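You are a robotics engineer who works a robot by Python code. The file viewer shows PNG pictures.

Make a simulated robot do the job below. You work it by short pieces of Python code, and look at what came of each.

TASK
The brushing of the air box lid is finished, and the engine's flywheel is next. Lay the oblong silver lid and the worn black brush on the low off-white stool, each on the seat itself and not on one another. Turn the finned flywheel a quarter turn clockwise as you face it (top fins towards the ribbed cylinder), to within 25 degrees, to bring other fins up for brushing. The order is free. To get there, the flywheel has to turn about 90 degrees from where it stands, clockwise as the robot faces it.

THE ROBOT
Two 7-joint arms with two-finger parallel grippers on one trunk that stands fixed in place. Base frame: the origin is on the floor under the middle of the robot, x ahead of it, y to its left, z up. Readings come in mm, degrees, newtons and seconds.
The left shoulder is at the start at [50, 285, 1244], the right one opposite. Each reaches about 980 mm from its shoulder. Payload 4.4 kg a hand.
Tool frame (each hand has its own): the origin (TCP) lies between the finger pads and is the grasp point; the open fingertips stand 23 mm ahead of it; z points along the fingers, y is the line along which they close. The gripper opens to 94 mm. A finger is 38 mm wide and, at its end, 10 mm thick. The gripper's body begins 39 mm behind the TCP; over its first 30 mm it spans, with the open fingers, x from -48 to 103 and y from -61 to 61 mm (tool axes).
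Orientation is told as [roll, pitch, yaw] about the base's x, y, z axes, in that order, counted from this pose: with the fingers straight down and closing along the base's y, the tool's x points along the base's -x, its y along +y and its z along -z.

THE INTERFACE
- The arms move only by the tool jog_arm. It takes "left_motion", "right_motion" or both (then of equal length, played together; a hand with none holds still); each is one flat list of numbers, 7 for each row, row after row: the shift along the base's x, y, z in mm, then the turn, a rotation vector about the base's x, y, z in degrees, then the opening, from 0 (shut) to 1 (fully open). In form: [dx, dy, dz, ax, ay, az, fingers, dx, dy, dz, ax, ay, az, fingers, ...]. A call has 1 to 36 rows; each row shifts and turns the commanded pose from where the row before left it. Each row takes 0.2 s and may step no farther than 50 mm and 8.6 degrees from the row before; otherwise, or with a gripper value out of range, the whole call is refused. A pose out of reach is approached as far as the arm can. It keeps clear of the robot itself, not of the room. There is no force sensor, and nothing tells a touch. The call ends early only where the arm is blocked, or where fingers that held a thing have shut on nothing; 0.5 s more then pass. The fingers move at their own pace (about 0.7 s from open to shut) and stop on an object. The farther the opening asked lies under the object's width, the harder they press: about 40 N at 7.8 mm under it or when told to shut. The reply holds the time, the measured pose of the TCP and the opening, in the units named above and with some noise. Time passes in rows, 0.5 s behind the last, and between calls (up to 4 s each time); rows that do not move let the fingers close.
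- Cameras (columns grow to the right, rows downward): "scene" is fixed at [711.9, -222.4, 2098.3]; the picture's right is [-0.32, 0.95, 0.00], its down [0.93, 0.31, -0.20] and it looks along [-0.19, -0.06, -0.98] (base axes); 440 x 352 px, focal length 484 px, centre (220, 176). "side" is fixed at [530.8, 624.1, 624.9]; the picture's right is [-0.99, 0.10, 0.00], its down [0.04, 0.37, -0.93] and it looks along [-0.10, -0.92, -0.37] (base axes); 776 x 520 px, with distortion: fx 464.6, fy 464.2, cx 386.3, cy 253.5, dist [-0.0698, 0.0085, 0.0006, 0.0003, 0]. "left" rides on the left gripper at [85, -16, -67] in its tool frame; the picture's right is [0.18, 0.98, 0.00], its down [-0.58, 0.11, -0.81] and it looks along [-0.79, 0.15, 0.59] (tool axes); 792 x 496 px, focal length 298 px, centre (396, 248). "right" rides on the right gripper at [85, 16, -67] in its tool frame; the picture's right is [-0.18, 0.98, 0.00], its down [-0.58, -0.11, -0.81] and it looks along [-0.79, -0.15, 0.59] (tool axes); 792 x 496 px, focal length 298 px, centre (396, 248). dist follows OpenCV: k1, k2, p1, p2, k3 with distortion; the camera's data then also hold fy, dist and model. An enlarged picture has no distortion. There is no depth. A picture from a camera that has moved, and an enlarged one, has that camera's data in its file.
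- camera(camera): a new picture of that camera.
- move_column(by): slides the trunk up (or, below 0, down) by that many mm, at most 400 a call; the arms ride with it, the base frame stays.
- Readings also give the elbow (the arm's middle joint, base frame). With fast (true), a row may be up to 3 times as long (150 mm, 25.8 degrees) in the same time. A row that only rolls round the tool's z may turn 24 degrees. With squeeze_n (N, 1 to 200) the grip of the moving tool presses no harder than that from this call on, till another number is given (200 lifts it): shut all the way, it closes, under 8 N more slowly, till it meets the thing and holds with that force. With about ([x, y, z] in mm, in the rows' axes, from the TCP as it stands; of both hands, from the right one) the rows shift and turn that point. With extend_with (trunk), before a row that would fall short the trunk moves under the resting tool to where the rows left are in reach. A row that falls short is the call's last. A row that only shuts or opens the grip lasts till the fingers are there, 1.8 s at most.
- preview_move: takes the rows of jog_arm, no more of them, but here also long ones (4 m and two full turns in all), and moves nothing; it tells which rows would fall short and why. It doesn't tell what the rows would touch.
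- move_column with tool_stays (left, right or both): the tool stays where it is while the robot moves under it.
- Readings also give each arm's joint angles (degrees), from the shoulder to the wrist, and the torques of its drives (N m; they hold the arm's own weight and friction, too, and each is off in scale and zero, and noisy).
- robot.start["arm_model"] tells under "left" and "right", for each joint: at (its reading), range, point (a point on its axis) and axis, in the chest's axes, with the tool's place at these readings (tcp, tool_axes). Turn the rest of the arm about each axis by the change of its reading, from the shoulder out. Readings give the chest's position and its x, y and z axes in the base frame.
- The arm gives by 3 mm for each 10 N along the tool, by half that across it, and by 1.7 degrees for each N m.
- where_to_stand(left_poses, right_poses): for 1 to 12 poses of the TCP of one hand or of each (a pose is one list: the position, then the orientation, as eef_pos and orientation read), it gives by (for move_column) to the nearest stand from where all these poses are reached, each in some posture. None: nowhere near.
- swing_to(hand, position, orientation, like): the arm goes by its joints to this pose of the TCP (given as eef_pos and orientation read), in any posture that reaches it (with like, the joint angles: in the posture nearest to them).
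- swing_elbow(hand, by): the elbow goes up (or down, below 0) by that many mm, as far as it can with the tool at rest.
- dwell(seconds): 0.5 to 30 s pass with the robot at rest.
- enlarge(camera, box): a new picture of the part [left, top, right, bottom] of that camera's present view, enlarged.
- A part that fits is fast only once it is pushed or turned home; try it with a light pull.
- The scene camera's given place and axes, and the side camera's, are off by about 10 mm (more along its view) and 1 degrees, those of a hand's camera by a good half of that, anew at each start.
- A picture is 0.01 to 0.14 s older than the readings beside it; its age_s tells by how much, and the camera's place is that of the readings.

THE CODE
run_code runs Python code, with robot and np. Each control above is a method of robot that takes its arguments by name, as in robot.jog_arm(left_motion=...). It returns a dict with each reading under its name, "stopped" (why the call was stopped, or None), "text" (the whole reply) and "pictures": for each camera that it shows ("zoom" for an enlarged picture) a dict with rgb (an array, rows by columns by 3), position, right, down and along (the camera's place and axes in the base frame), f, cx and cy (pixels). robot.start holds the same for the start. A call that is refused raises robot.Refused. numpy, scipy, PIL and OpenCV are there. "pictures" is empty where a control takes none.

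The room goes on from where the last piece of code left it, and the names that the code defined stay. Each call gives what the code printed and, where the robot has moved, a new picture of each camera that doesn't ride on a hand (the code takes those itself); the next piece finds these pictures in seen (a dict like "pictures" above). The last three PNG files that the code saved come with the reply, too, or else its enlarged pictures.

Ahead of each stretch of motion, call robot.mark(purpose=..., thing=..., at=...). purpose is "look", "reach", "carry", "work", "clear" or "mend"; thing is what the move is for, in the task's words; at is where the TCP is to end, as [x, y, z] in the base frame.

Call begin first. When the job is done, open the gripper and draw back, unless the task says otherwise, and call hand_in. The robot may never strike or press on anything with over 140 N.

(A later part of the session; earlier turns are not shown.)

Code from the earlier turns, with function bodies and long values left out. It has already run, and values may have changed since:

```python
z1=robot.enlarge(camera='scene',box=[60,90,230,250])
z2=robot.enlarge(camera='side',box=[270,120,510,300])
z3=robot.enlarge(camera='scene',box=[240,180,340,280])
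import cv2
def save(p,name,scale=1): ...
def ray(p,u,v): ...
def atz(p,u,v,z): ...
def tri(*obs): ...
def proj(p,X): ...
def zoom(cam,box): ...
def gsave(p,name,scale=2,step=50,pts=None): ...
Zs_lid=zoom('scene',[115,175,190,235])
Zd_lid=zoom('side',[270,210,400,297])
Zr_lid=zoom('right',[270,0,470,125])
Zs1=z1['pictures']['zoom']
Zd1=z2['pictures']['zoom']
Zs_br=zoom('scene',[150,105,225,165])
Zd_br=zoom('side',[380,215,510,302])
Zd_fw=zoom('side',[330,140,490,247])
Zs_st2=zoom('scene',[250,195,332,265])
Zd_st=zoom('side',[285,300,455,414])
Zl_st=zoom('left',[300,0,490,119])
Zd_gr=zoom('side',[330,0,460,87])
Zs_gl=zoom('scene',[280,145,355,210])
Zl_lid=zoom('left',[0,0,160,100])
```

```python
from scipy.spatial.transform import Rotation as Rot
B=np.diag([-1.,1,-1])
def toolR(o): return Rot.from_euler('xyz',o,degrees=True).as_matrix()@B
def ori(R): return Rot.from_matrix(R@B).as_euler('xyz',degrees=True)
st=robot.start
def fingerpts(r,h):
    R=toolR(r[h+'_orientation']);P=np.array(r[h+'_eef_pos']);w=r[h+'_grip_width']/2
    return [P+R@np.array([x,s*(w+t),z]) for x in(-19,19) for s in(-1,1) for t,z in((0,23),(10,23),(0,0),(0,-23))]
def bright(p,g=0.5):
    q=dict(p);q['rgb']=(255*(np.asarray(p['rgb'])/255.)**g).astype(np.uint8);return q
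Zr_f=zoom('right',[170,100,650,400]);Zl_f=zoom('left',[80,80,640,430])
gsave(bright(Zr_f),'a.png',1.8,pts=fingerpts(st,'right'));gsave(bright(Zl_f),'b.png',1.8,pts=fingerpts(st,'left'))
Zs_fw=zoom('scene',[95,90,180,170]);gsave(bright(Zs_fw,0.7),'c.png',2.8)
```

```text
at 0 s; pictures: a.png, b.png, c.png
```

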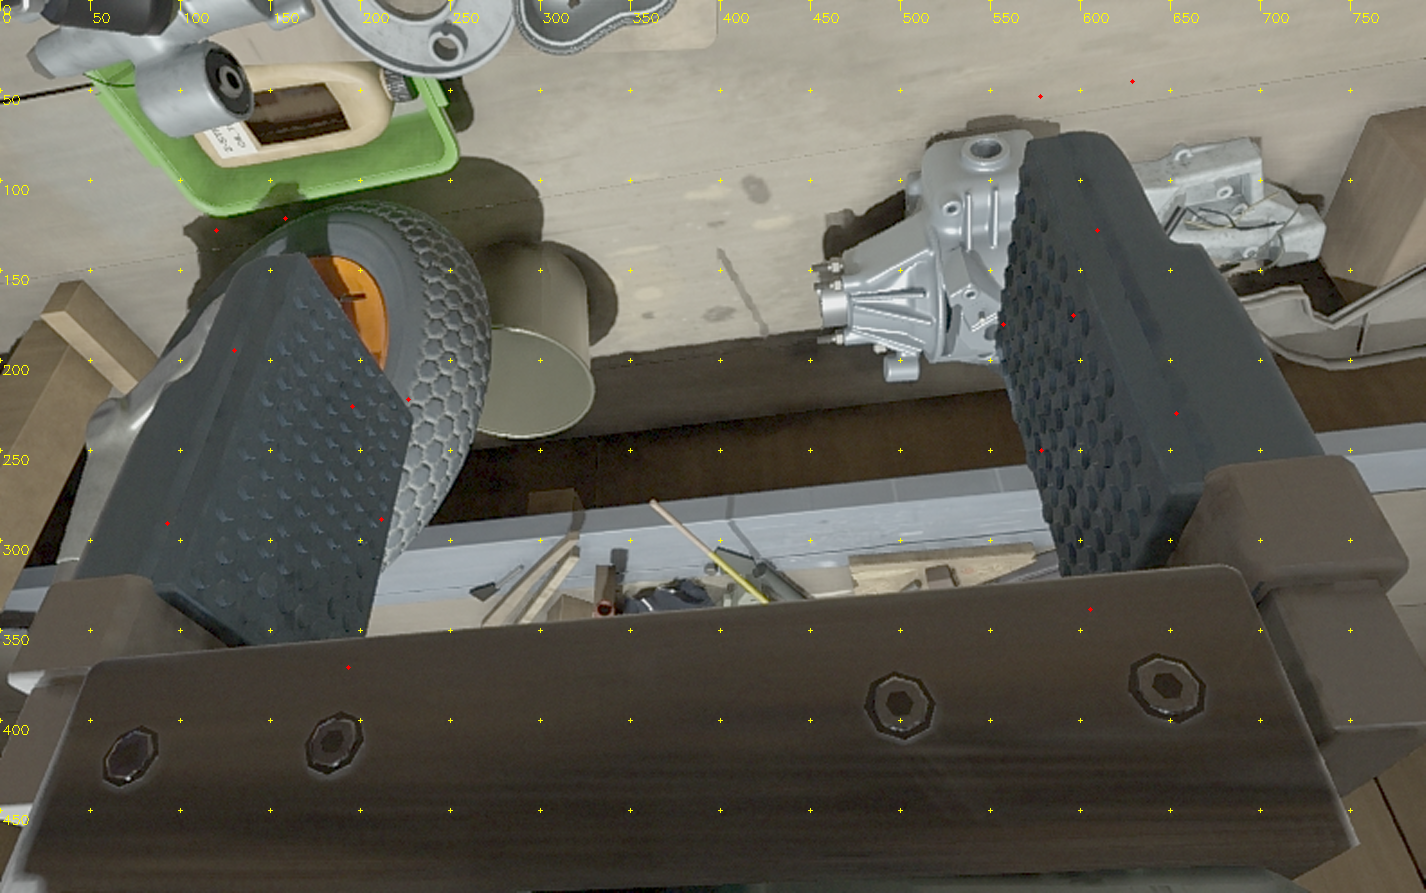

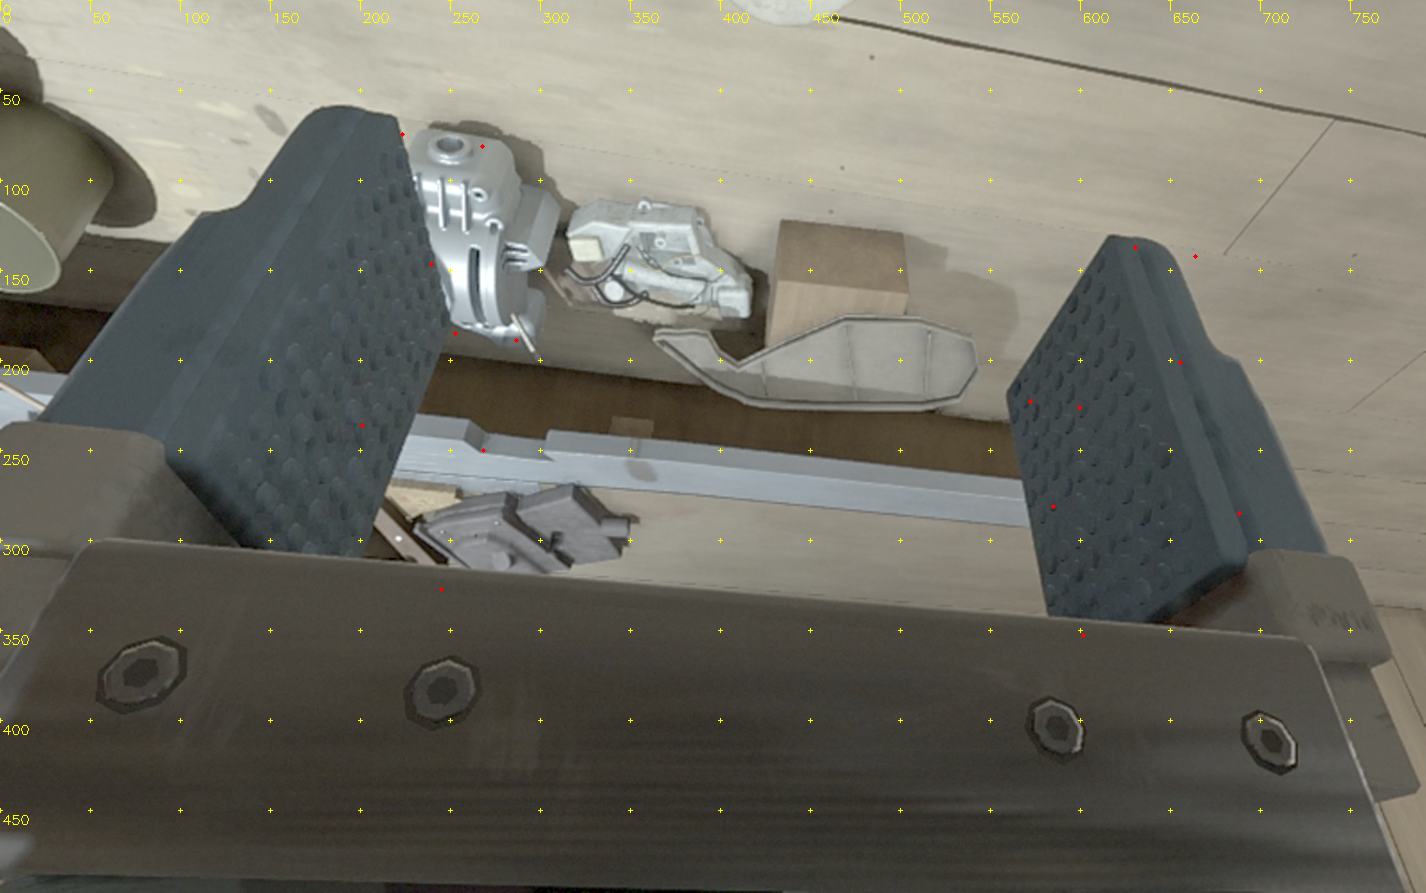

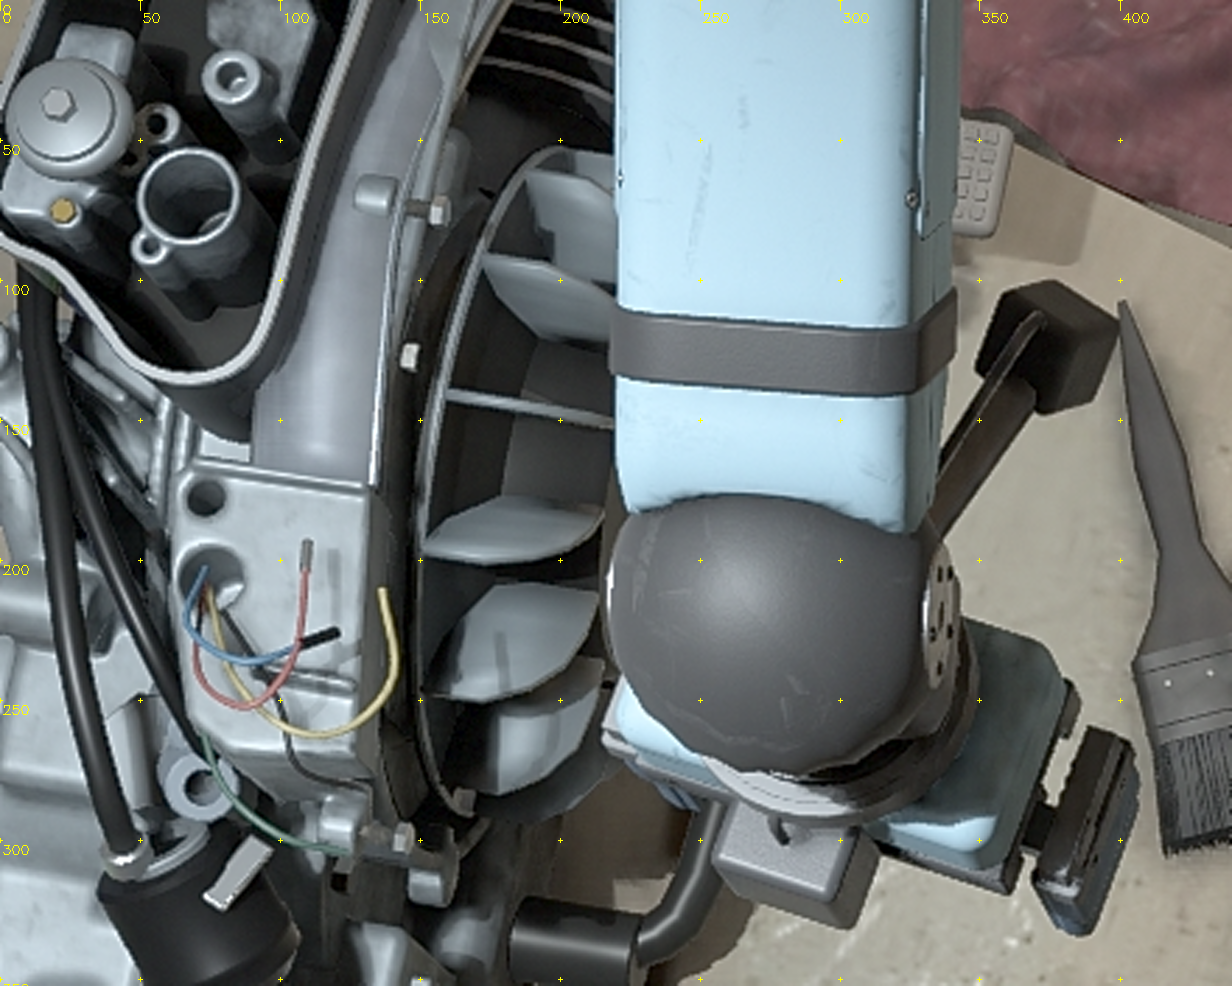

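```python
from scipy.optimize import least_squares
CAMS=['scene','side','right','left']
def corr(p,c6):
    q=dict(p);M=np.stack([p['right'],p['down'],p['along']],1).astype(float)
    U,_,Vt=np.linalg.svd(M);M=U@Vt
    q['position']=np.array(p['position'],float)+M@c6[:3]
    M2=M@Rot.from_rotvec(c6[3:],degrees=True).as_matrix()
    q['right'],q['down'],q['along']=M2.T
    return q
P={}  # name -> list of (cam,pic,u,v,sigma)
def add(n,*o): P.setdefault(n,[]).extend([x if len(x)==5 else x+(1.0,) for x in o])
s,d,r,l='scene','side','right','left'
for i,(a,b,c) in enumerate([((117,246),(203,146),(213.5,209)),((317.5,112),(607,293.5),None),((218,178.8),(393.5,219),None),((160.6,207.3),(300,174.3),(281.7,104.7)),((154.3,154),(391.7,147),None),((185,116),(482.5,160),None),((234.8,114.5),(526.5,208.3),None),((274.6,150.8),(493.3,266.7),None),((281,203.8),(395.3,299.7),(529.3,55.3)),((250.7,242.5),(295,283.3),(470.3,159.5)),((200.5,244),(258,229.5),(372,178))]):
    add(f'st{i}',(s,Zs_st2)+a,(d,Zd_st)+b)
    if c: add(f'st{i}',(l,Zl_st)+c)
add('fn',(s,Zs_st2,297.8,318.8),(l,Zl_st,538.3,322.3))
add('h1',(s,Zs_lid,275.6,124.4),(r,Zr_lid,407,69.5))
add('h2',(s,Zs_lid,177.5,251),(r,Zr_lid,392,340),(l,Zl_lid,246,17,2))
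add('h3',(s,Zs_lid,156,274.5),(r,Zr_lid,386.5,383),(l,Zl_lid,260,81,2))
add('pb',(s,Zs_lid,84,211),(r,Zr_lid,253,371))
add('ph',(s,Zs_lid,71,146.5),(r,Zr_lid,172,284))
add('r1',(s,Zs_br,189.4,237.4),(d,Zd_br,298.3,276));add('r2',(s,Zs_br,209.6,232.4),(d,Zd_br,319.5,285.5));add('r3',(s,Zs_br,229.8,227.4),(d,Zd_br,341.3,295.3))
add('bn1',(s,Zs_br,280.8,148.3),(d,Zd_br,491.5,323.5));add('bn2',(s,Zs_lid,348.5,3),(d,Zd_lid,689,348))
add('btip',(s,Zs_br,168,56,2),(d,Zd_br,518,230,2))
add('bc',(s,Zs1,242,331,1.5),(d,Zd_lid,92,389,3),(r,Zr_lid,555,454,3),(l,Zl_lid,597,291,4))
add('bc2',(s,Zs_br,394,118,2),(d,Zd_br,632,383,3))
add('e1',(s,Zs_fw,148.5,127.5,1.5),(d,Zd_fw,387,80));add('e2',(s,Zs_fw,159.5,75.5,1.5),(d,Zd_fw,451.5,57));add('e3',(s,Zs_fw,146.5,299.5,1.5),(d,Zd_fw,183,170))
add('e4',(s,Zs_fw,109.5,193,1.5),(d,Zd_fw,279,31));add('e5',(s,Zs_fw,136.5,210,1.5),(d,Zd_fw,274,53))
add('g1',(r,Zr_f,547.5,83),(l,Zl_f,250,81));add('g2',(r,Zr_f,528,116),(l,Zl_f,266,108))
add('p1',(s,Zs_lid,110.5,18,2),(d,Zd_lid,509,28,2),(r,Zr_lid,93,183,3));add('p2',(s,Zs_lid,106,34,2),(d,Zd_lid,485,19,2),(r,Zr_lid,108,224,3))
def T(rd,h,x): return np.array(rd[h+'_eef_pos'])+toolR(rd[h+'_orientation'])@np.array(x,float)
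K=[(d,Zd_gr,273.5,447,2,T(st,r,[0,53,23])),(d,Zd_gr,512,334,3,T(st,l,[0,55,23])),(d,Zd_gr,449.5,345,3,T(st,l,[0,-52,23])),
(r,Zr_f,169,140.5,4,T(st,r,[19,-47,23])),(r,Zr_f,229,229,4,T(st,r,[-19,-47,23])),(r,Zr_f,571,77,4,T(st,r,[19,47,23])),(r,Zr_f,554,192,5,T(st,r,[-19,47,23])),
(l,Zl_f,221,65,4,T(st,l,[19,-47,23])),(l,Zl_f,250,178,5,T(st,l,[-19,-47,23])),(l,Zl_f,616,131,4,T(st,l,[19,47,23])),(l,Zl_f,559,218,4,T(st,l,[-19,47,23])),
(s,Zs_gl,241,212,6,T(st,l,[0,0,-162])),(s,Zs_fw,276,222,8,T(st,r,[0,0,-162]))]
SCR=[(r,Zr_f,[(72.5,420),(186,412.5),(500,392),(648,382)]),(l,Zl_f,[(78,375),(246,384),(587,405),(705.5,412)])]
ZK={'fn':0.}
SAME=[['st%d'%i for i in (3,4,5,6,7,8,9,10)],['bn1','bn2','bc','bc2']]
def BA(verbose=True):
    names=list(P);X0=np.array([tri(*[(o[1],o[2],o[3]) for o in P[n]])[0] for n in names])
    def res(x,lab=None):
        C={c:x[6*i:6*i+6] for i,c in enumerate(CAMS)};sc=x[24:28];X=x[28:].reshape(-1,3);out=[];cache={}
        def cp(c,p):
            if id(p) not in cache: cache[id(p)]=corr(p,C[c])
            return cache[id(p)]
        def put(n,v):
            out.extend(np.atleast_1d(v))
            if lab is not None: lab.append((n,np.round(v,1)))
        for c in CAMS:
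            put('prior'+c,C[c]/(np.array([8,8,14,.8,.8,.8]) if c in(s,d) else np.array([5,5,7,.5,.5,.5])))
        for n,Xi in zip(names,X):
            for c,p,u,v,sg in P[n]: put(n+c,(proj(cp(c,p),Xi)-[u,v])/sg)
            if n in ZK: put(n+'z',(Xi[2]-ZK[n])/1.)
        for g in SAME:
            z=np.array([X[names.index(n),2] for n in g]);put('same',(z-z.mean())/1.)
        for c,p,u,v,sg,Xk in K: put('K'+c,(proj(cp(c,p),Xk)-[u,v])/sg)
        for c,p,uv in SCR:
            for (u,v),y in zip(uv,[-sc[3],-sc[2],sc[2],sc[3]]): put('scr'+c,(proj(cp(c,p),T(st,c,[sc[0],y,sc[1]]))-[u,v])/3)
        return np.array(out)
    sol=least_squares(res,np.r_[np.zeros(24),27,-45,20,38,X0.ravel()],loss='soft_l1',f_scale=2,x_scale='jac')
    lab=[];res(sol.x,lab)
    C={c:sol.x[6*i:6*i+6] for i,c in enumerate(CAMS)};X=dict(zip(names,sol.x[28:].reshape(-1,3)))
    if verbose:
        print('cost',sol.cost,[(n,v) for n,v in lab if np.max(np.abs(v))>2])
        for c in CAMS: print(c,C[c].round(2))
        print(sol.x[24:28])
    return C,X
C,X=BA()
for n in X: print(n,X[n].round(1))
```

```text
cost 262.53696150835214 [('priorscene', array([-0.3,  0.6, -1. , -0.3, -2.1,  0.4])), ('fnscene', array([-28. ,  93.3]))]
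scene [ -2.68   4.54 -13.71  -0.2   -1.64   0.33]
side [ -0.04   9.74 -26.2   -0.12  -0.36   0.09]
right [ 1.46 -1.14 -4.79  0.8  -0.87 -0.28]
left [ 7.13  0.94  7.52 -0.15  0.03 -0.24]
[ 24.20122222 -47.21764004  22.06819925  40.20711493]
st0 [ 569.3 -120.   154.3]
st1 [416.    0.6 153.8]
st2 [492.7 -59.4 152.7]
st3 [528.9 -96.4 152.5]
st4 [ 489.7 -113.5  152.7]
st5 [452.5 -99.2 152.7]
st6 [438.7 -61.5 152.6]
st7 [456.6 -22.9 152.5]
st8 [495.7  -6.  152.3]
st9 [533.  -20.2 152.4]
st10 [546.8 -57.7 152.5]
fn [649.8  51.7   1.6]
h1 [ 515.9 -614.7   75. ]
h2 [ 625.7 -651.4   73.7]
h3 [ 646.5 -660.2   73.7]
pb [ 620.1 -722.7   90.3]
ph [ 578.1 -751.7   76. ]
r1 [ 279.5 -604.8   84.7]
r2 [ 271.3 -591.8   84.6]
r3 [ 262.9 -578.8   84.5]
bn1 [ 190.1 -564.7   72. ]
bn2 [ 414.3 -595.3   72.2]
btip [ 149.9 -667.8   78.6]
bc [ 703.5 -578.8   71.8]
bc2 [ 141.7 -491.4   71.8]
e1 [ 314.3 -808.   362.5]
e2 [ 271.2 -811.   376.1]
e3 [ 451.4 -769.9  314.7]
e4 [ 385.6 -807.9  395.6]
e5 [ 391.1 -784.1  385.6]
g1 [ 869.1 -360.4   26.7]
g2 [ 994.9 -370.3  -52.7]
p1 [ 495.2 -723.7  201.4]
p2 [ 507.4 -721.8  207.3]
at 0 s; pictures: none, as the robot has not moved
```

```python
P['fn']=[];add('fn',(s,Zs_st2,297.8,318.8),(l,Zl_st,510.5,426));del P['g2']
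C,X=BA()
for n in X: print(n,X[n].round(1))
Zd_fl=zoom('side',[200,390,500,520])
cs=lambda p:corr(p,C['scene']);cd=lambda p:corr(p,C['side']);cr=lambda p:corr(p,C['right']);cl=lambda p:corr(p,C['left'])
nails=[atz(cs(Zs_st2),*uv,0) for uv in [(297.8,318.8),(351.8,139.5),(371.7,73)]]+[atz(cl(Zl_st),538.3,322.3,0),atz(cs(Zs_gl),331.3,45.3,0)]+[atz(cl(Zl_f),*uv,0) for uv in [(484.3,31.7),(468.3,93)]]
print(np.round(nails));print(proj(cd(Zd_fl),nails))
gsave(cd(Zd_fl),'a.png',1.8,pts=nails)
```

```text
cost 439.6943943811202 [('fnscene', array([-48.1, 159.3])), ('fnleft', array([ 1.5, -2.3])), ('Kscene', array([ 2.1, -0. ]))]
scene [ -4.03   5.22 -17.46  -0.17  -1.62   0.33]
side [ -0.    10.8  -28.42  -0.12  -0.35   0.05]
right [ 1.77 -1.06 -4.72  0.83 -1.01 -0.3 ]
left [ 7.05  1.08  7.64 -0.07  0.04 -0.26]
[ 23.79216994 -47.10847621  22.17539541  40.39427783]
st0 [ 569.3 -120.3  152.5]
st1 [415.5   0.7 152.1]
st2 [492.5 -59.4 150.9]
st3 [528.7 -96.6 150.7]
st4 [ 489.5 -113.7  151. ]
st5 [452.1 -99.3 151. ]
st6 [438.2 -61.6 150.8]
st7 [456.2 -22.9 150.7]
st8 [495.5  -6.  150.4]
st9 [532.9 -20.1 150.6]
st10 [546.7 -57.8 150.7]
fn [707.6  51.2   2. ]
h1 [ 515.7 -616.    73.8]
h2 [ 625.9 -653.    71.9]
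h3 [ 646.7 -661.9   71.9]
pb [ 620.1 -724.4   88.7]
ph [ 578.1 -753.5   74.2]
r1 [ 278.6 -606.3   83. ]
r2 [ 270.3 -593.2   83. ]
r3 [ 261.9 -580.2   82.9]
bn1 [ 188.9 -566.1   70.3]
bn2 [ 413.8 -596.7   70.4]
btip [ 148.6 -669.5   77. ]
bc [ 703.9 -580.2   69.9]
bc2 [ 140.3 -492.6   70. ]
e1 [ 313.8 -810.   361.7]
e2 [ 270.5 -813.   375.4]
e3 [ 451.2 -771.9  313.7]
e4 [ 385.3 -809.9  394.8]
e5 [ 390.8 -786.1  384.8]
g1 [ 870.6 -361.6   23.5]
p1 [ 495.  -725.3  200. ]
p2 [ 507.2 -723.3  205.9]
[[568.  52.   0.]
 [406.  53.   0.]
 [345.  53.   0.]
 [650.  51.   0.]
 [ 79.  54.   0.]
 [710.  51.   0.]
 [836.  51.   0.]]
[[ 348.61914952  327.47104   ]
 [ 584.6832543   309.23250646]
 [ 671.66626616  302.39240281]
 [ 224.4207936   336.4309787 ]
 [1038.3383455   273.98191471]
 [ 134.07361444  343.28853484]
 [ -62.20932502  359.54436272]]
at 0 s; pictures: a.png
```

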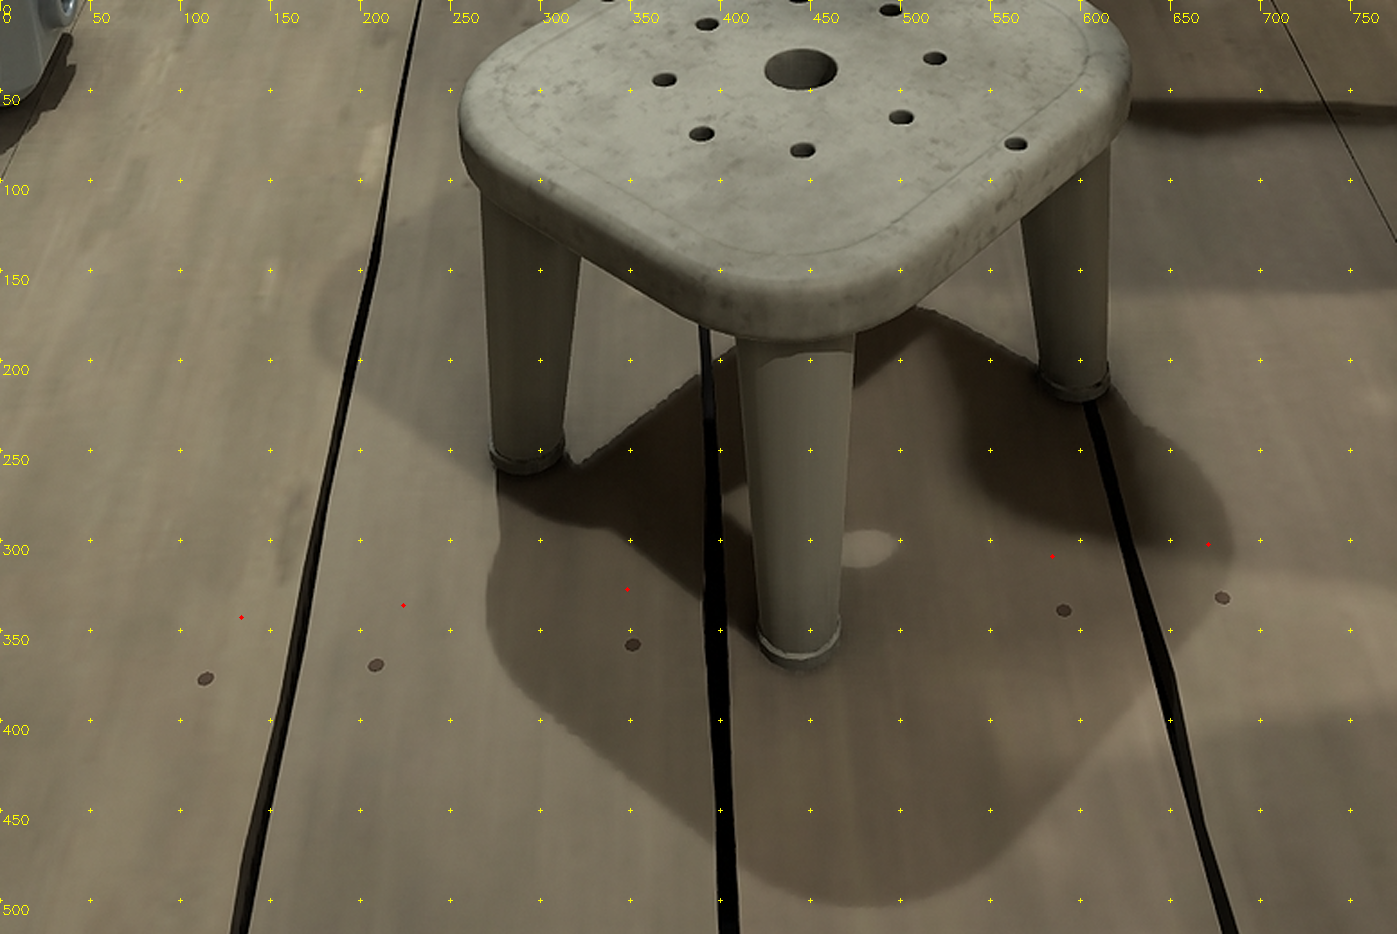

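```python
del P['fn'];ZK={}
add('f1',(s,Zs_st2,297.8,318.8),(d,Zd_fl,351.7,358.2))
add('f2',(s,Zs_st2,351.8,139.5),(d,Zd_fl,591,339.2))
add('f3',(s,Zs_st2,371.7,73),(d,Zd_fl,679,332.2))
add('f4',(l,Zl_st,538.3,322.3),(d,Zd_fl,209,369.5))
add('f5',(l,Zl_st,510.5,426),(d,Zd_fl,114.3,377))
ZK={f'f{i}':0. for i in range(1,6)}
C,X=BA()
for n in X: print(n,X[n].round(1))
```

```text
cost 10.895214864707729 []
scene [-0.44  3.63 12.14 -0.24 -1.62  0.04]
side [ 2.81 -0.73 -4.26 -0.18 -0.51  0.01]
right [-0.12 -1.83 -4.61  0.61 -0.08  0.09]
left [ 7.39  0.22  7.5  -0.38 -0.   -0.38]
[ 26.38388755 -47.39543558  21.34468397  38.92732251]
st0 [ 565.3 -119.5  169.7]
st1 [415.9  -2.5 169.7]
st2 [490.5 -60.8 168.3]
st3 [525.9 -96.6 168.1]
st4 [ 487.8 -113.7  168.1]
st5 [451.6 -99.8 168.1]
st6 [438.1 -63.1 168.1]
st7 [455.4 -25.4 168.3]
st8 [493.4  -8.7 168.2]
st9 [529.7 -22.3 168.3]
st10 [543.1 -58.9 168.3]
h1 [ 515.6 -605.3   89. ]
h2 [ 623.1 -640.5   88.3]
h3 [ 643.4 -649.    88.4]
pb [ 618.2 -710.4  103. ]
ph [ 577.3 -738.8   89.1]
r1 [ 284.2 -596.1   99.2]
r2 [ 276.1 -583.5   99.2]
r3 [ 267.9 -570.8   99.1]
bn1 [ 196.9 -557.3   87. ]
bn2 [ 415.7 -586.1   87.2]
btip [ 157.8 -658.7   93. ]
bc [ 698.4 -568.9   87. ]
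bc2 [ 149.1 -485.8   86.9]
e1 [ 318.5 -796.2  369.3]
e2 [ 276.4 -799.4  382.5]
e3 [ 452.3 -758.1  322.8]
e4 [ 388.1 -795.9  401.5]
e5 [ 393.5 -772.5  391.8]
g1 [ 859.2 -353.9   46.4]
p1 [ 495.1 -712.7  212.3]
p2 [ 506.9 -710.8  218. ]
f1 [5.619e+02 5.140e+01 1.000e-01]
f2 [ 4.027e+02  5.140e+01 -1.000e-01]
f3 [ 3.426e+02  5.130e+01 -2.000e-01]
f4 [654.3  51.    0. ]
f5 [714.3  50.9  -0. ]
at 0 s; pictures: none, as the robot has not moved
```

```python
for a,b in [((384,112),(160,141)),((313,136),(151,196)),((259,189),(151,248)),((451,123),(173,92)),((505,163),(188,60)),((377,204),(214,182)),((341,230),(213,212)),((318,267),(215,237))]:
    print(a,tri((cd(Zd_fw),)+a,(cs(Zs_fw),)+b))
Zd_fw2=zoom('side',[345,153,475,240])
gsave(bright(Zd_fw2,0.5),'a.png',2)
Zr_fw=zoom('right',[60,0,360,150]);gsave(bright(Zr_fw,0.6),'b.png',1.5)
```

```text
(384, 112) (array([ 321.7, -788.8,  350.2]), [0.4, 0.4])
(313, 136) (array([ 367.6, -782.8,  337.2]), [0.1, 0.1])
(259, 189) (array([ 404. , -776.2,  305.2]), [1.0, 1.0])
(451, 123) (array([ 275.7, -797. ,  340.7]), [0.6, 0.6])
(505, 163) (array([ 237.3, -804.4,  312.2]), [1.1, 1.1])
(377, 204) (array([ 331. , -746.4,  300.7]), [0.0, 0.0])
(341, 230) (array([ 354.1, -741.9,  285.8]), [0.3, 0.3])
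(318, 267) (array([ 369.7, -738.6,  263. ]), [0.5, 0.5])
at 0 s; pictures: a.png, b.png
```

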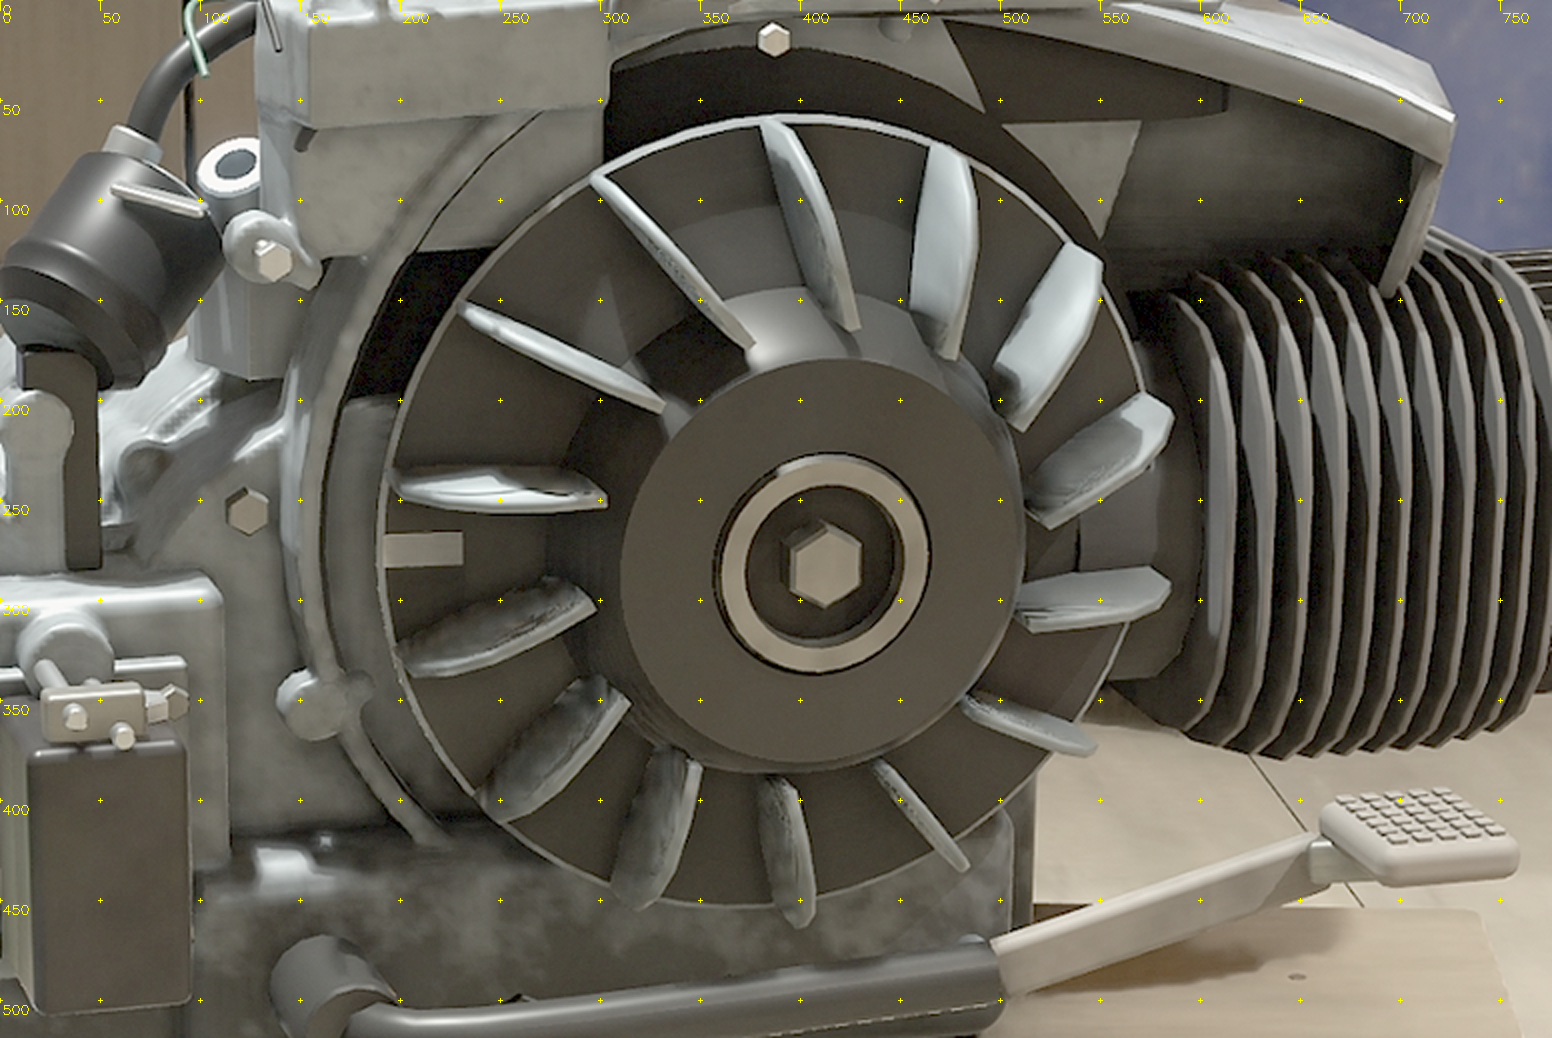

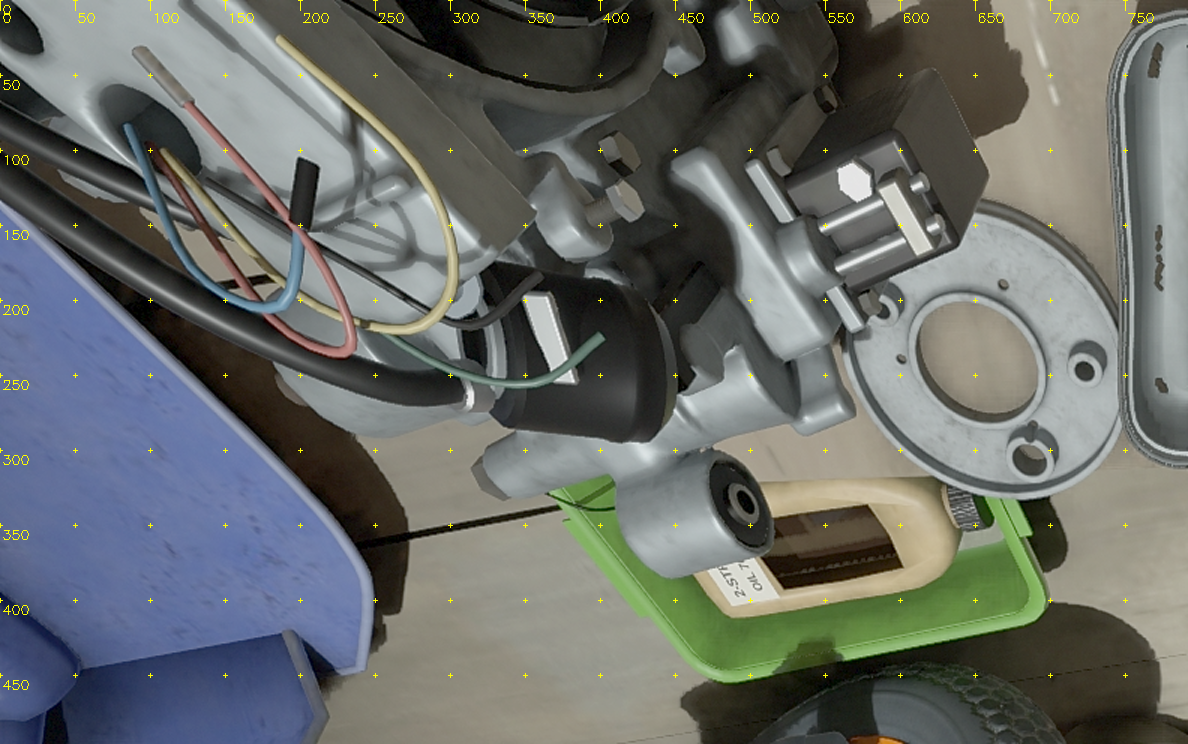

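```python
rim_s=[(243,60),(280,72),(315,97),(334,130),(322,163),(290,207),(258,255),(232,293),(210,303),(175,291),(125,294),(95,275),(87,248),(105,212),(145,163),(180,115),(210,74)]
rim_r=[(380,9),(450,24),(510,55),(527,100),(521,200),(514,300),(509,390),(480,420),(420,437),(355,468),(305,447),(287,400),(286,300),(278,190),(276,100),(290,45),(330,16)]
for z in (125,130,135,140):
    a=np.array([atz(cs(Zs_lid),*q,z) for q in rim_s])[:,:2];b=np.array([atz(cr(Zr_lid),*q,z) for q in rim_r])[:,:2]
    print(z,cv2.minAreaRect(a.astype(np.float32)),cv2.minAreaRect(b.astype(np.float32)))
pts=[atz(cs(Zs_lid),*q,z) for q in rim_s for z in (135,)]
gsave(bright(cd(Zd_lid),0.7),'a.png',1.8,pts=pts)
seat_s=[(235,17),(270,25),(300,55),(335,120),(370,190),(378,225),(365,265),(335,290),(280,317),(230,341),(195,346),(160,335),(130,305),(95,235),(63,170),(59,135),(72,100),(100,74),(160,43),(205,22)]
seat=np.array([atz(cs(Zs_st2),*q,165) for q in seat_s]);print('seat',cv2.minAreaRect(seat[:,:2].astype(np.float32)))
br_s=[(167,55),(170,55),(198,130),(206,170),(241,210),(250,248),(270,300),(188,320),(182,265),(172,228),(185,178),(173,135)]
brush=np.array([atz(cs(Zs_br),*q,96) for q in br_s]);print(brush.round())
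for p in ([500,-600,120,0,0,0],[560,-575,120,0,0,0],[560,-575,120,0,-25,-20],[260,-590,110,0,0,30],[490,-60,200,0,0,0]):
    print(p,robot.where_to_stand(right_poses=[p])['text'])
```

```text
125 ((576.3604125976562, -624.727294921875), (106.8252944946289, 188.53610229492188), 74.92296600341797) ((580.2329711914062, -622.66845703125), (108.59988403320312, 190.51756286621094), 73.4864273071289)
130 ((576.7091674804688, -623.701416015625), (106.55289459228516, 188.0553741455078), 74.92298889160156) ((578.3025512695312, -621.9227294921875), (107.66292572021484, 188.87391662597656), 73.4864501953125)
135 ((577.0579223632812, -622.675537109375), (106.28048706054688, 187.57449340820312), 74.9229736328125) ((576.3718872070312, -621.1771850585938), (106.72598266601562, 187.2302703857422), 73.48641204833984)
140 ((577.40673828125, -621.6497802734375), (106.0080337524414, 187.09373474121094), 74.92298126220703) ((574.4412841796875, -620.4314575195312), (105.78910064697266, 185.58665466308594), 73.4864501953125)
seat ((491.1429443359375, -61.32472229003906), (231.4436492919922, 210.22909545898438), 44.30139923095703)
[[ 158. -659.   96.]
 [ 158. -657.   96.]
 [ 205. -618.   96.]
 [ 232. -602.   96.]
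 [ 252. -568.   96.]
 [ 277. -552.   96.]
 [ 309. -526.   96.]
 [ 342. -577.   96.]
 [ 305. -595.   96.]
 [ 281. -611.   96.]
 [ 242. -615.   96.]
 [ 215. -634.   96.]]
[500, -600, 120, 0, 0, 0] by: None
[560, -575, 120, 0, 0, 0] by: None
[560, -575, 120, 0, -25, -20] by: None
[260, -590, 110, 0, 0, 30] by: -300.0
[490, -60, 200, 0, 0, 0] by: None
at 0 s; pictures: scene, side, a.png
```

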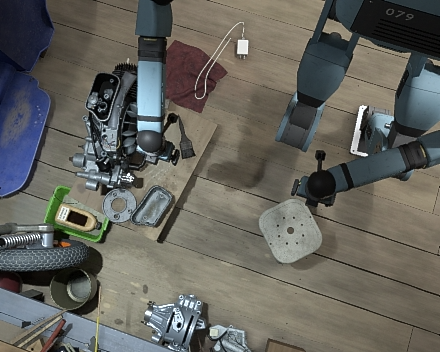

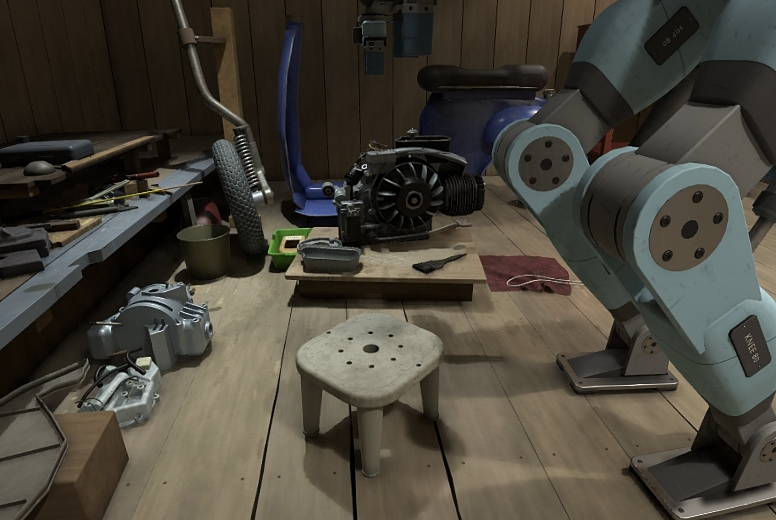

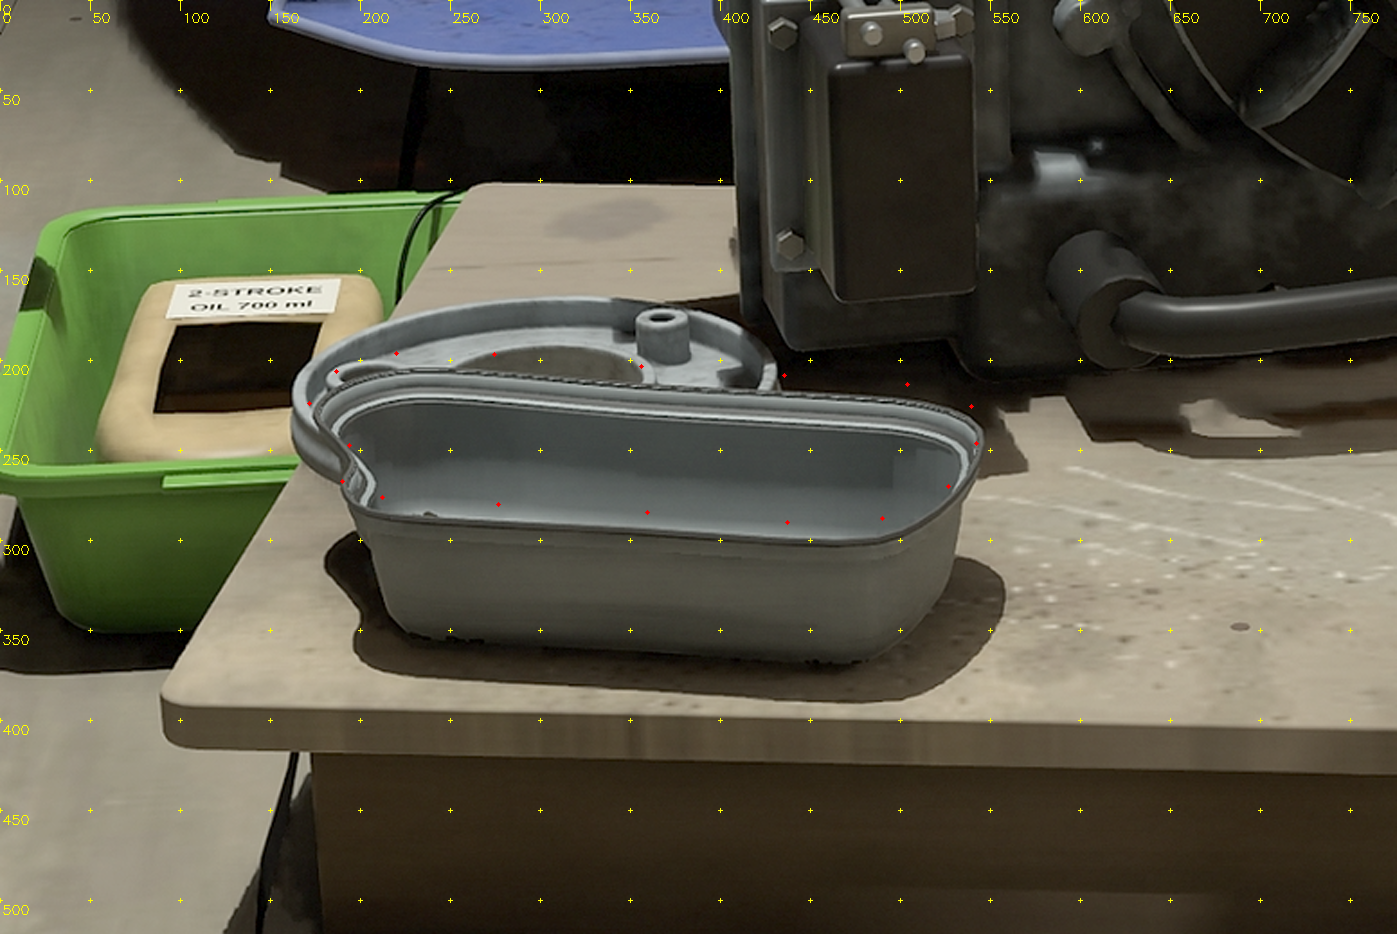

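```python
import time
def wts(p,h='right'):
    return robot.where_to_stand(**{h+'_poses':[list(map(float,q)) for q in p]})['by']
t=time.time()
rr=robot.where_to_stand(right_poses=[[260,-590,110,0,0,30]]);print({k:v for k,v in rr.items() if k!='pictures'},time.time()-t)
for p in ([490,-60,300,0,0,0],[490,-150,200,0,0,0],[490,-250,200,0,0,0],[490,-400,200,0,0,0],[490,-400,120,0,0,0],[400,-600,120,0,0,0],[450,-600,120,0,0,0],[480,-600,130,0,0,0],[490,-600,130,0,-30,-35],[510,-555,130,0,-30,-30],[540,-560,130,0,-33,-30],[570,-570,130,0,-35,-30]):
    R=toolR(p[3:]);w=np.array(p[:3])-162*R[:,2]
    print(p,wts([p]),np.linalg.norm(w-[50,-285,920.5]).round())
print(wts([[490,-60,200,0,0,0]],'left'))
print(robot.preview_move(right_motion=[100,-10,-505,0,0,0,1])['text'])
```

```text
{'stopped': None, 'text': 'by: -300.0', 'by': -300.0} 0.06049942970275879
[490, -60, 300, 0, 0, 0] None 674.0
[490, -150, 200, 0, 0, 0] None 724.0
[490, -250, 200, 0, 0, 0] -300.0 712.0
[490, -400, 200, 0, 0, 0] -300.0 720.0
[490, -400, 120, 0, 0, 0] None 784.0
[400, -600, 120, 0, 0, 0] None 793.0
[450, -600, 120, 0, 0, 0] None 817.0
[480, -600, 130, 0, 0, 0] None 824.0
[490, -600, 130, 0, -30, -35] None 797.0
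[510, -555, 130, 0, -30, -30] None 792.0
[540, -560, 130, 0, -33, -30] None 808.0
[570, -570, 130, 0, -35, -30] None 826.0
None
right hand would fall short: row 1 (row 1: joint 4 at its end (1 is at the shoulder); short by 317.0 mm and 0.0 degrees; no clear posture reaches the last pose from here; with extend_with the robot looks for a place from which the rows are in reach)
at 0 s; pictures: scene, side
```

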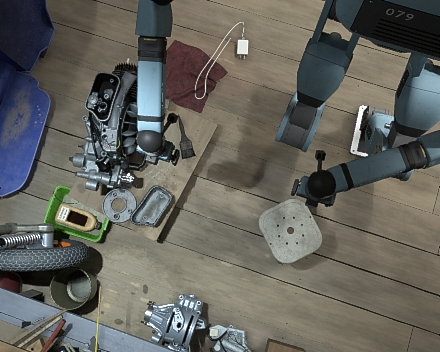

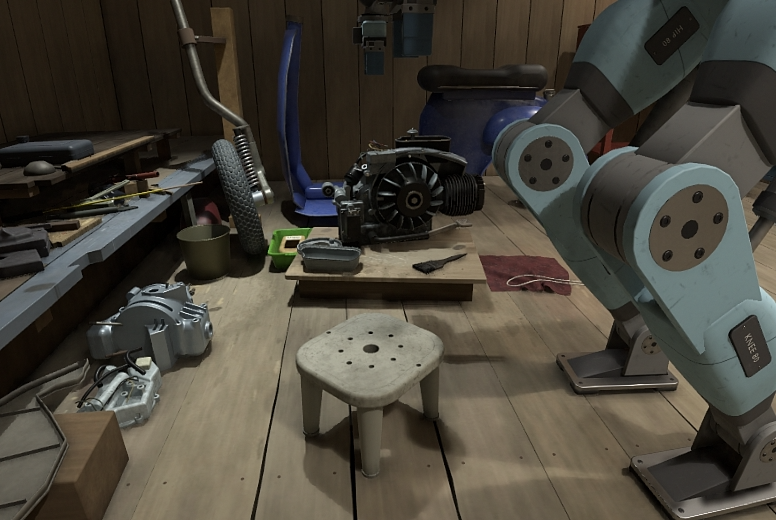

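```python
pd=cd(Zd_fw2);ps=cs(Zs_fw)
def fwframe(az):
    n=np.array([-np.sin(np.radians(az)),np.cos(np.radians(az)),0]);e=np.array([-n[1],n[0],0]) # e: to the right as faced
    return n,e
def fw(c,az,r_,phi,a):
    n,e=fwframe(az);return np.array(c)+r_*(np.sin(np.radians(phi))*e+np.cos(np.radians(phi))*np.array([0,0,1.]))+a*n
tips={0:(426,164),1:(475,178),2:(510,213),3:(524,262),4:(515,313),8:(347,382),9:(311,351),10:(296,301),11:(303,250),12:(331,204),13:(374,173)}
backs={0:(384,60),1:(468,72),2:(535,122),13:(297,88),12:(231,153),11:(196,237),10:(200,327),9:(239,398)}
tips_s={13:(214,182),12:(213,212),11:(215,237)};backs_s={0:(160,141),13:(151,196),12:(151,248),1:(173,92),2:(188,60)}
def res(x):
    c=x[:3];az,r1,p1,a1,r2,p2=x[3:];o=[]
    for pic,tt,bb in((pd,tips,backs),(ps,tips_s,backs_s)):
        for k,uv in tt.items(): o+=list(proj(pic,fw(c,az,r1,p1+k*360/14,a1))-uv)
        for k,uv in bb.items(): o+=list(proj(pic,fw(c,az,r2,p2+k*360/14,0))-uv)
    return np.array(o)
sol=least_squares(res,[320,-789,244,9.6,58,5,42,107,0]);print(sol.x.round(2),np.abs(sol.fun).max(),sol.fun.std())
FC=sol.x[:3];FAZ=sol.x[3];n,e=fwframe(FAZ)
def onfw(p,u,v,a):
    o,dd=ray(p,u,v);t=((FC+a*n-o)@n)/(dd@n);q=o+t*dd-FC;x,y=q@e,q[2]
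    return np.round([np.hypot(x,y),np.degrees(np.arctan2(x,y))],1)
def fwc(Xp):
    q=np.array(Xp)-FC;x,y=q@e,q[2];return np.round([np.hypot(x,y),np.degrees(np.arctan2(x,y)),q@n],1)
for a in (36,42,48,54): print(a,'hub',onfw(pd,411,280,a),'nut',onfw(pd,413,284,a),'ring',onfw(pd,412,283,a),onfw(pd,311,285,a))
print('pedal',tri((ps,350,65),(cd(Zd_fw),648,398)),fwc(tri((ps,350,65),(cd(Zd_fw),648,398))[0]))
for k in('e1','e2','e3','e5','p1'):print(k,fwc(X[k]))
pts=[fw(FC,FAZ,r_,sol.x[5]+k*360/14+dp,a) for k in range(14) for r_,dp,a in((sol.x[4],0,sol.x[6]),(sol.x[7],sol.x[8]-sol.x[5],0))]
gsave(bright(pd,0.5),'a.png',2,pts=pts)
Zs_fin=zoom('scene',[110,105,160,150]);gsave(bright(cs(Zs_fin),0.6),'b.png',3,pts=pts)
```

```text
[ 317.74 -790.27  241.86    9.15   62.44    6.94   41.9   107.6    -2.05] 2.306016346213937 0.8786851175596457
36 hub [  2.3 113.8] nut [  4.5 134.5] ring [  3.7 134.2] [ 52.4 -89.6]
42 hub [0.8 6.8] nut [  1.9 138.5] ring [  1.1 140.4] [ 54.1 -87.7]
48 hub [  3.2 -35.9] nut [  0.8 -64.4] ring [  1.6 -54.3] [ 55.9 -86. ]
54 hub [  5.8 -41.6] nut [  3.4 -52.1] ring [  4.2 -50.6] [ 57.8 -84.4]
pedal (array([ 159.8, -699.5,  182. ]), [1.9, 1.9]) [153.6 112.9 114.7]
e1 [ 1.274e+02  1.000e-01 -6.000e+00]
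e2 [146.8  16.7  -2.5]
e3 [159.9 -59.6  10.4]
e5 [168.8 -27.4   5.5]
p1 [189.7 -98.9  48.4]
at 0 s; pictures: a.png, b.png
```

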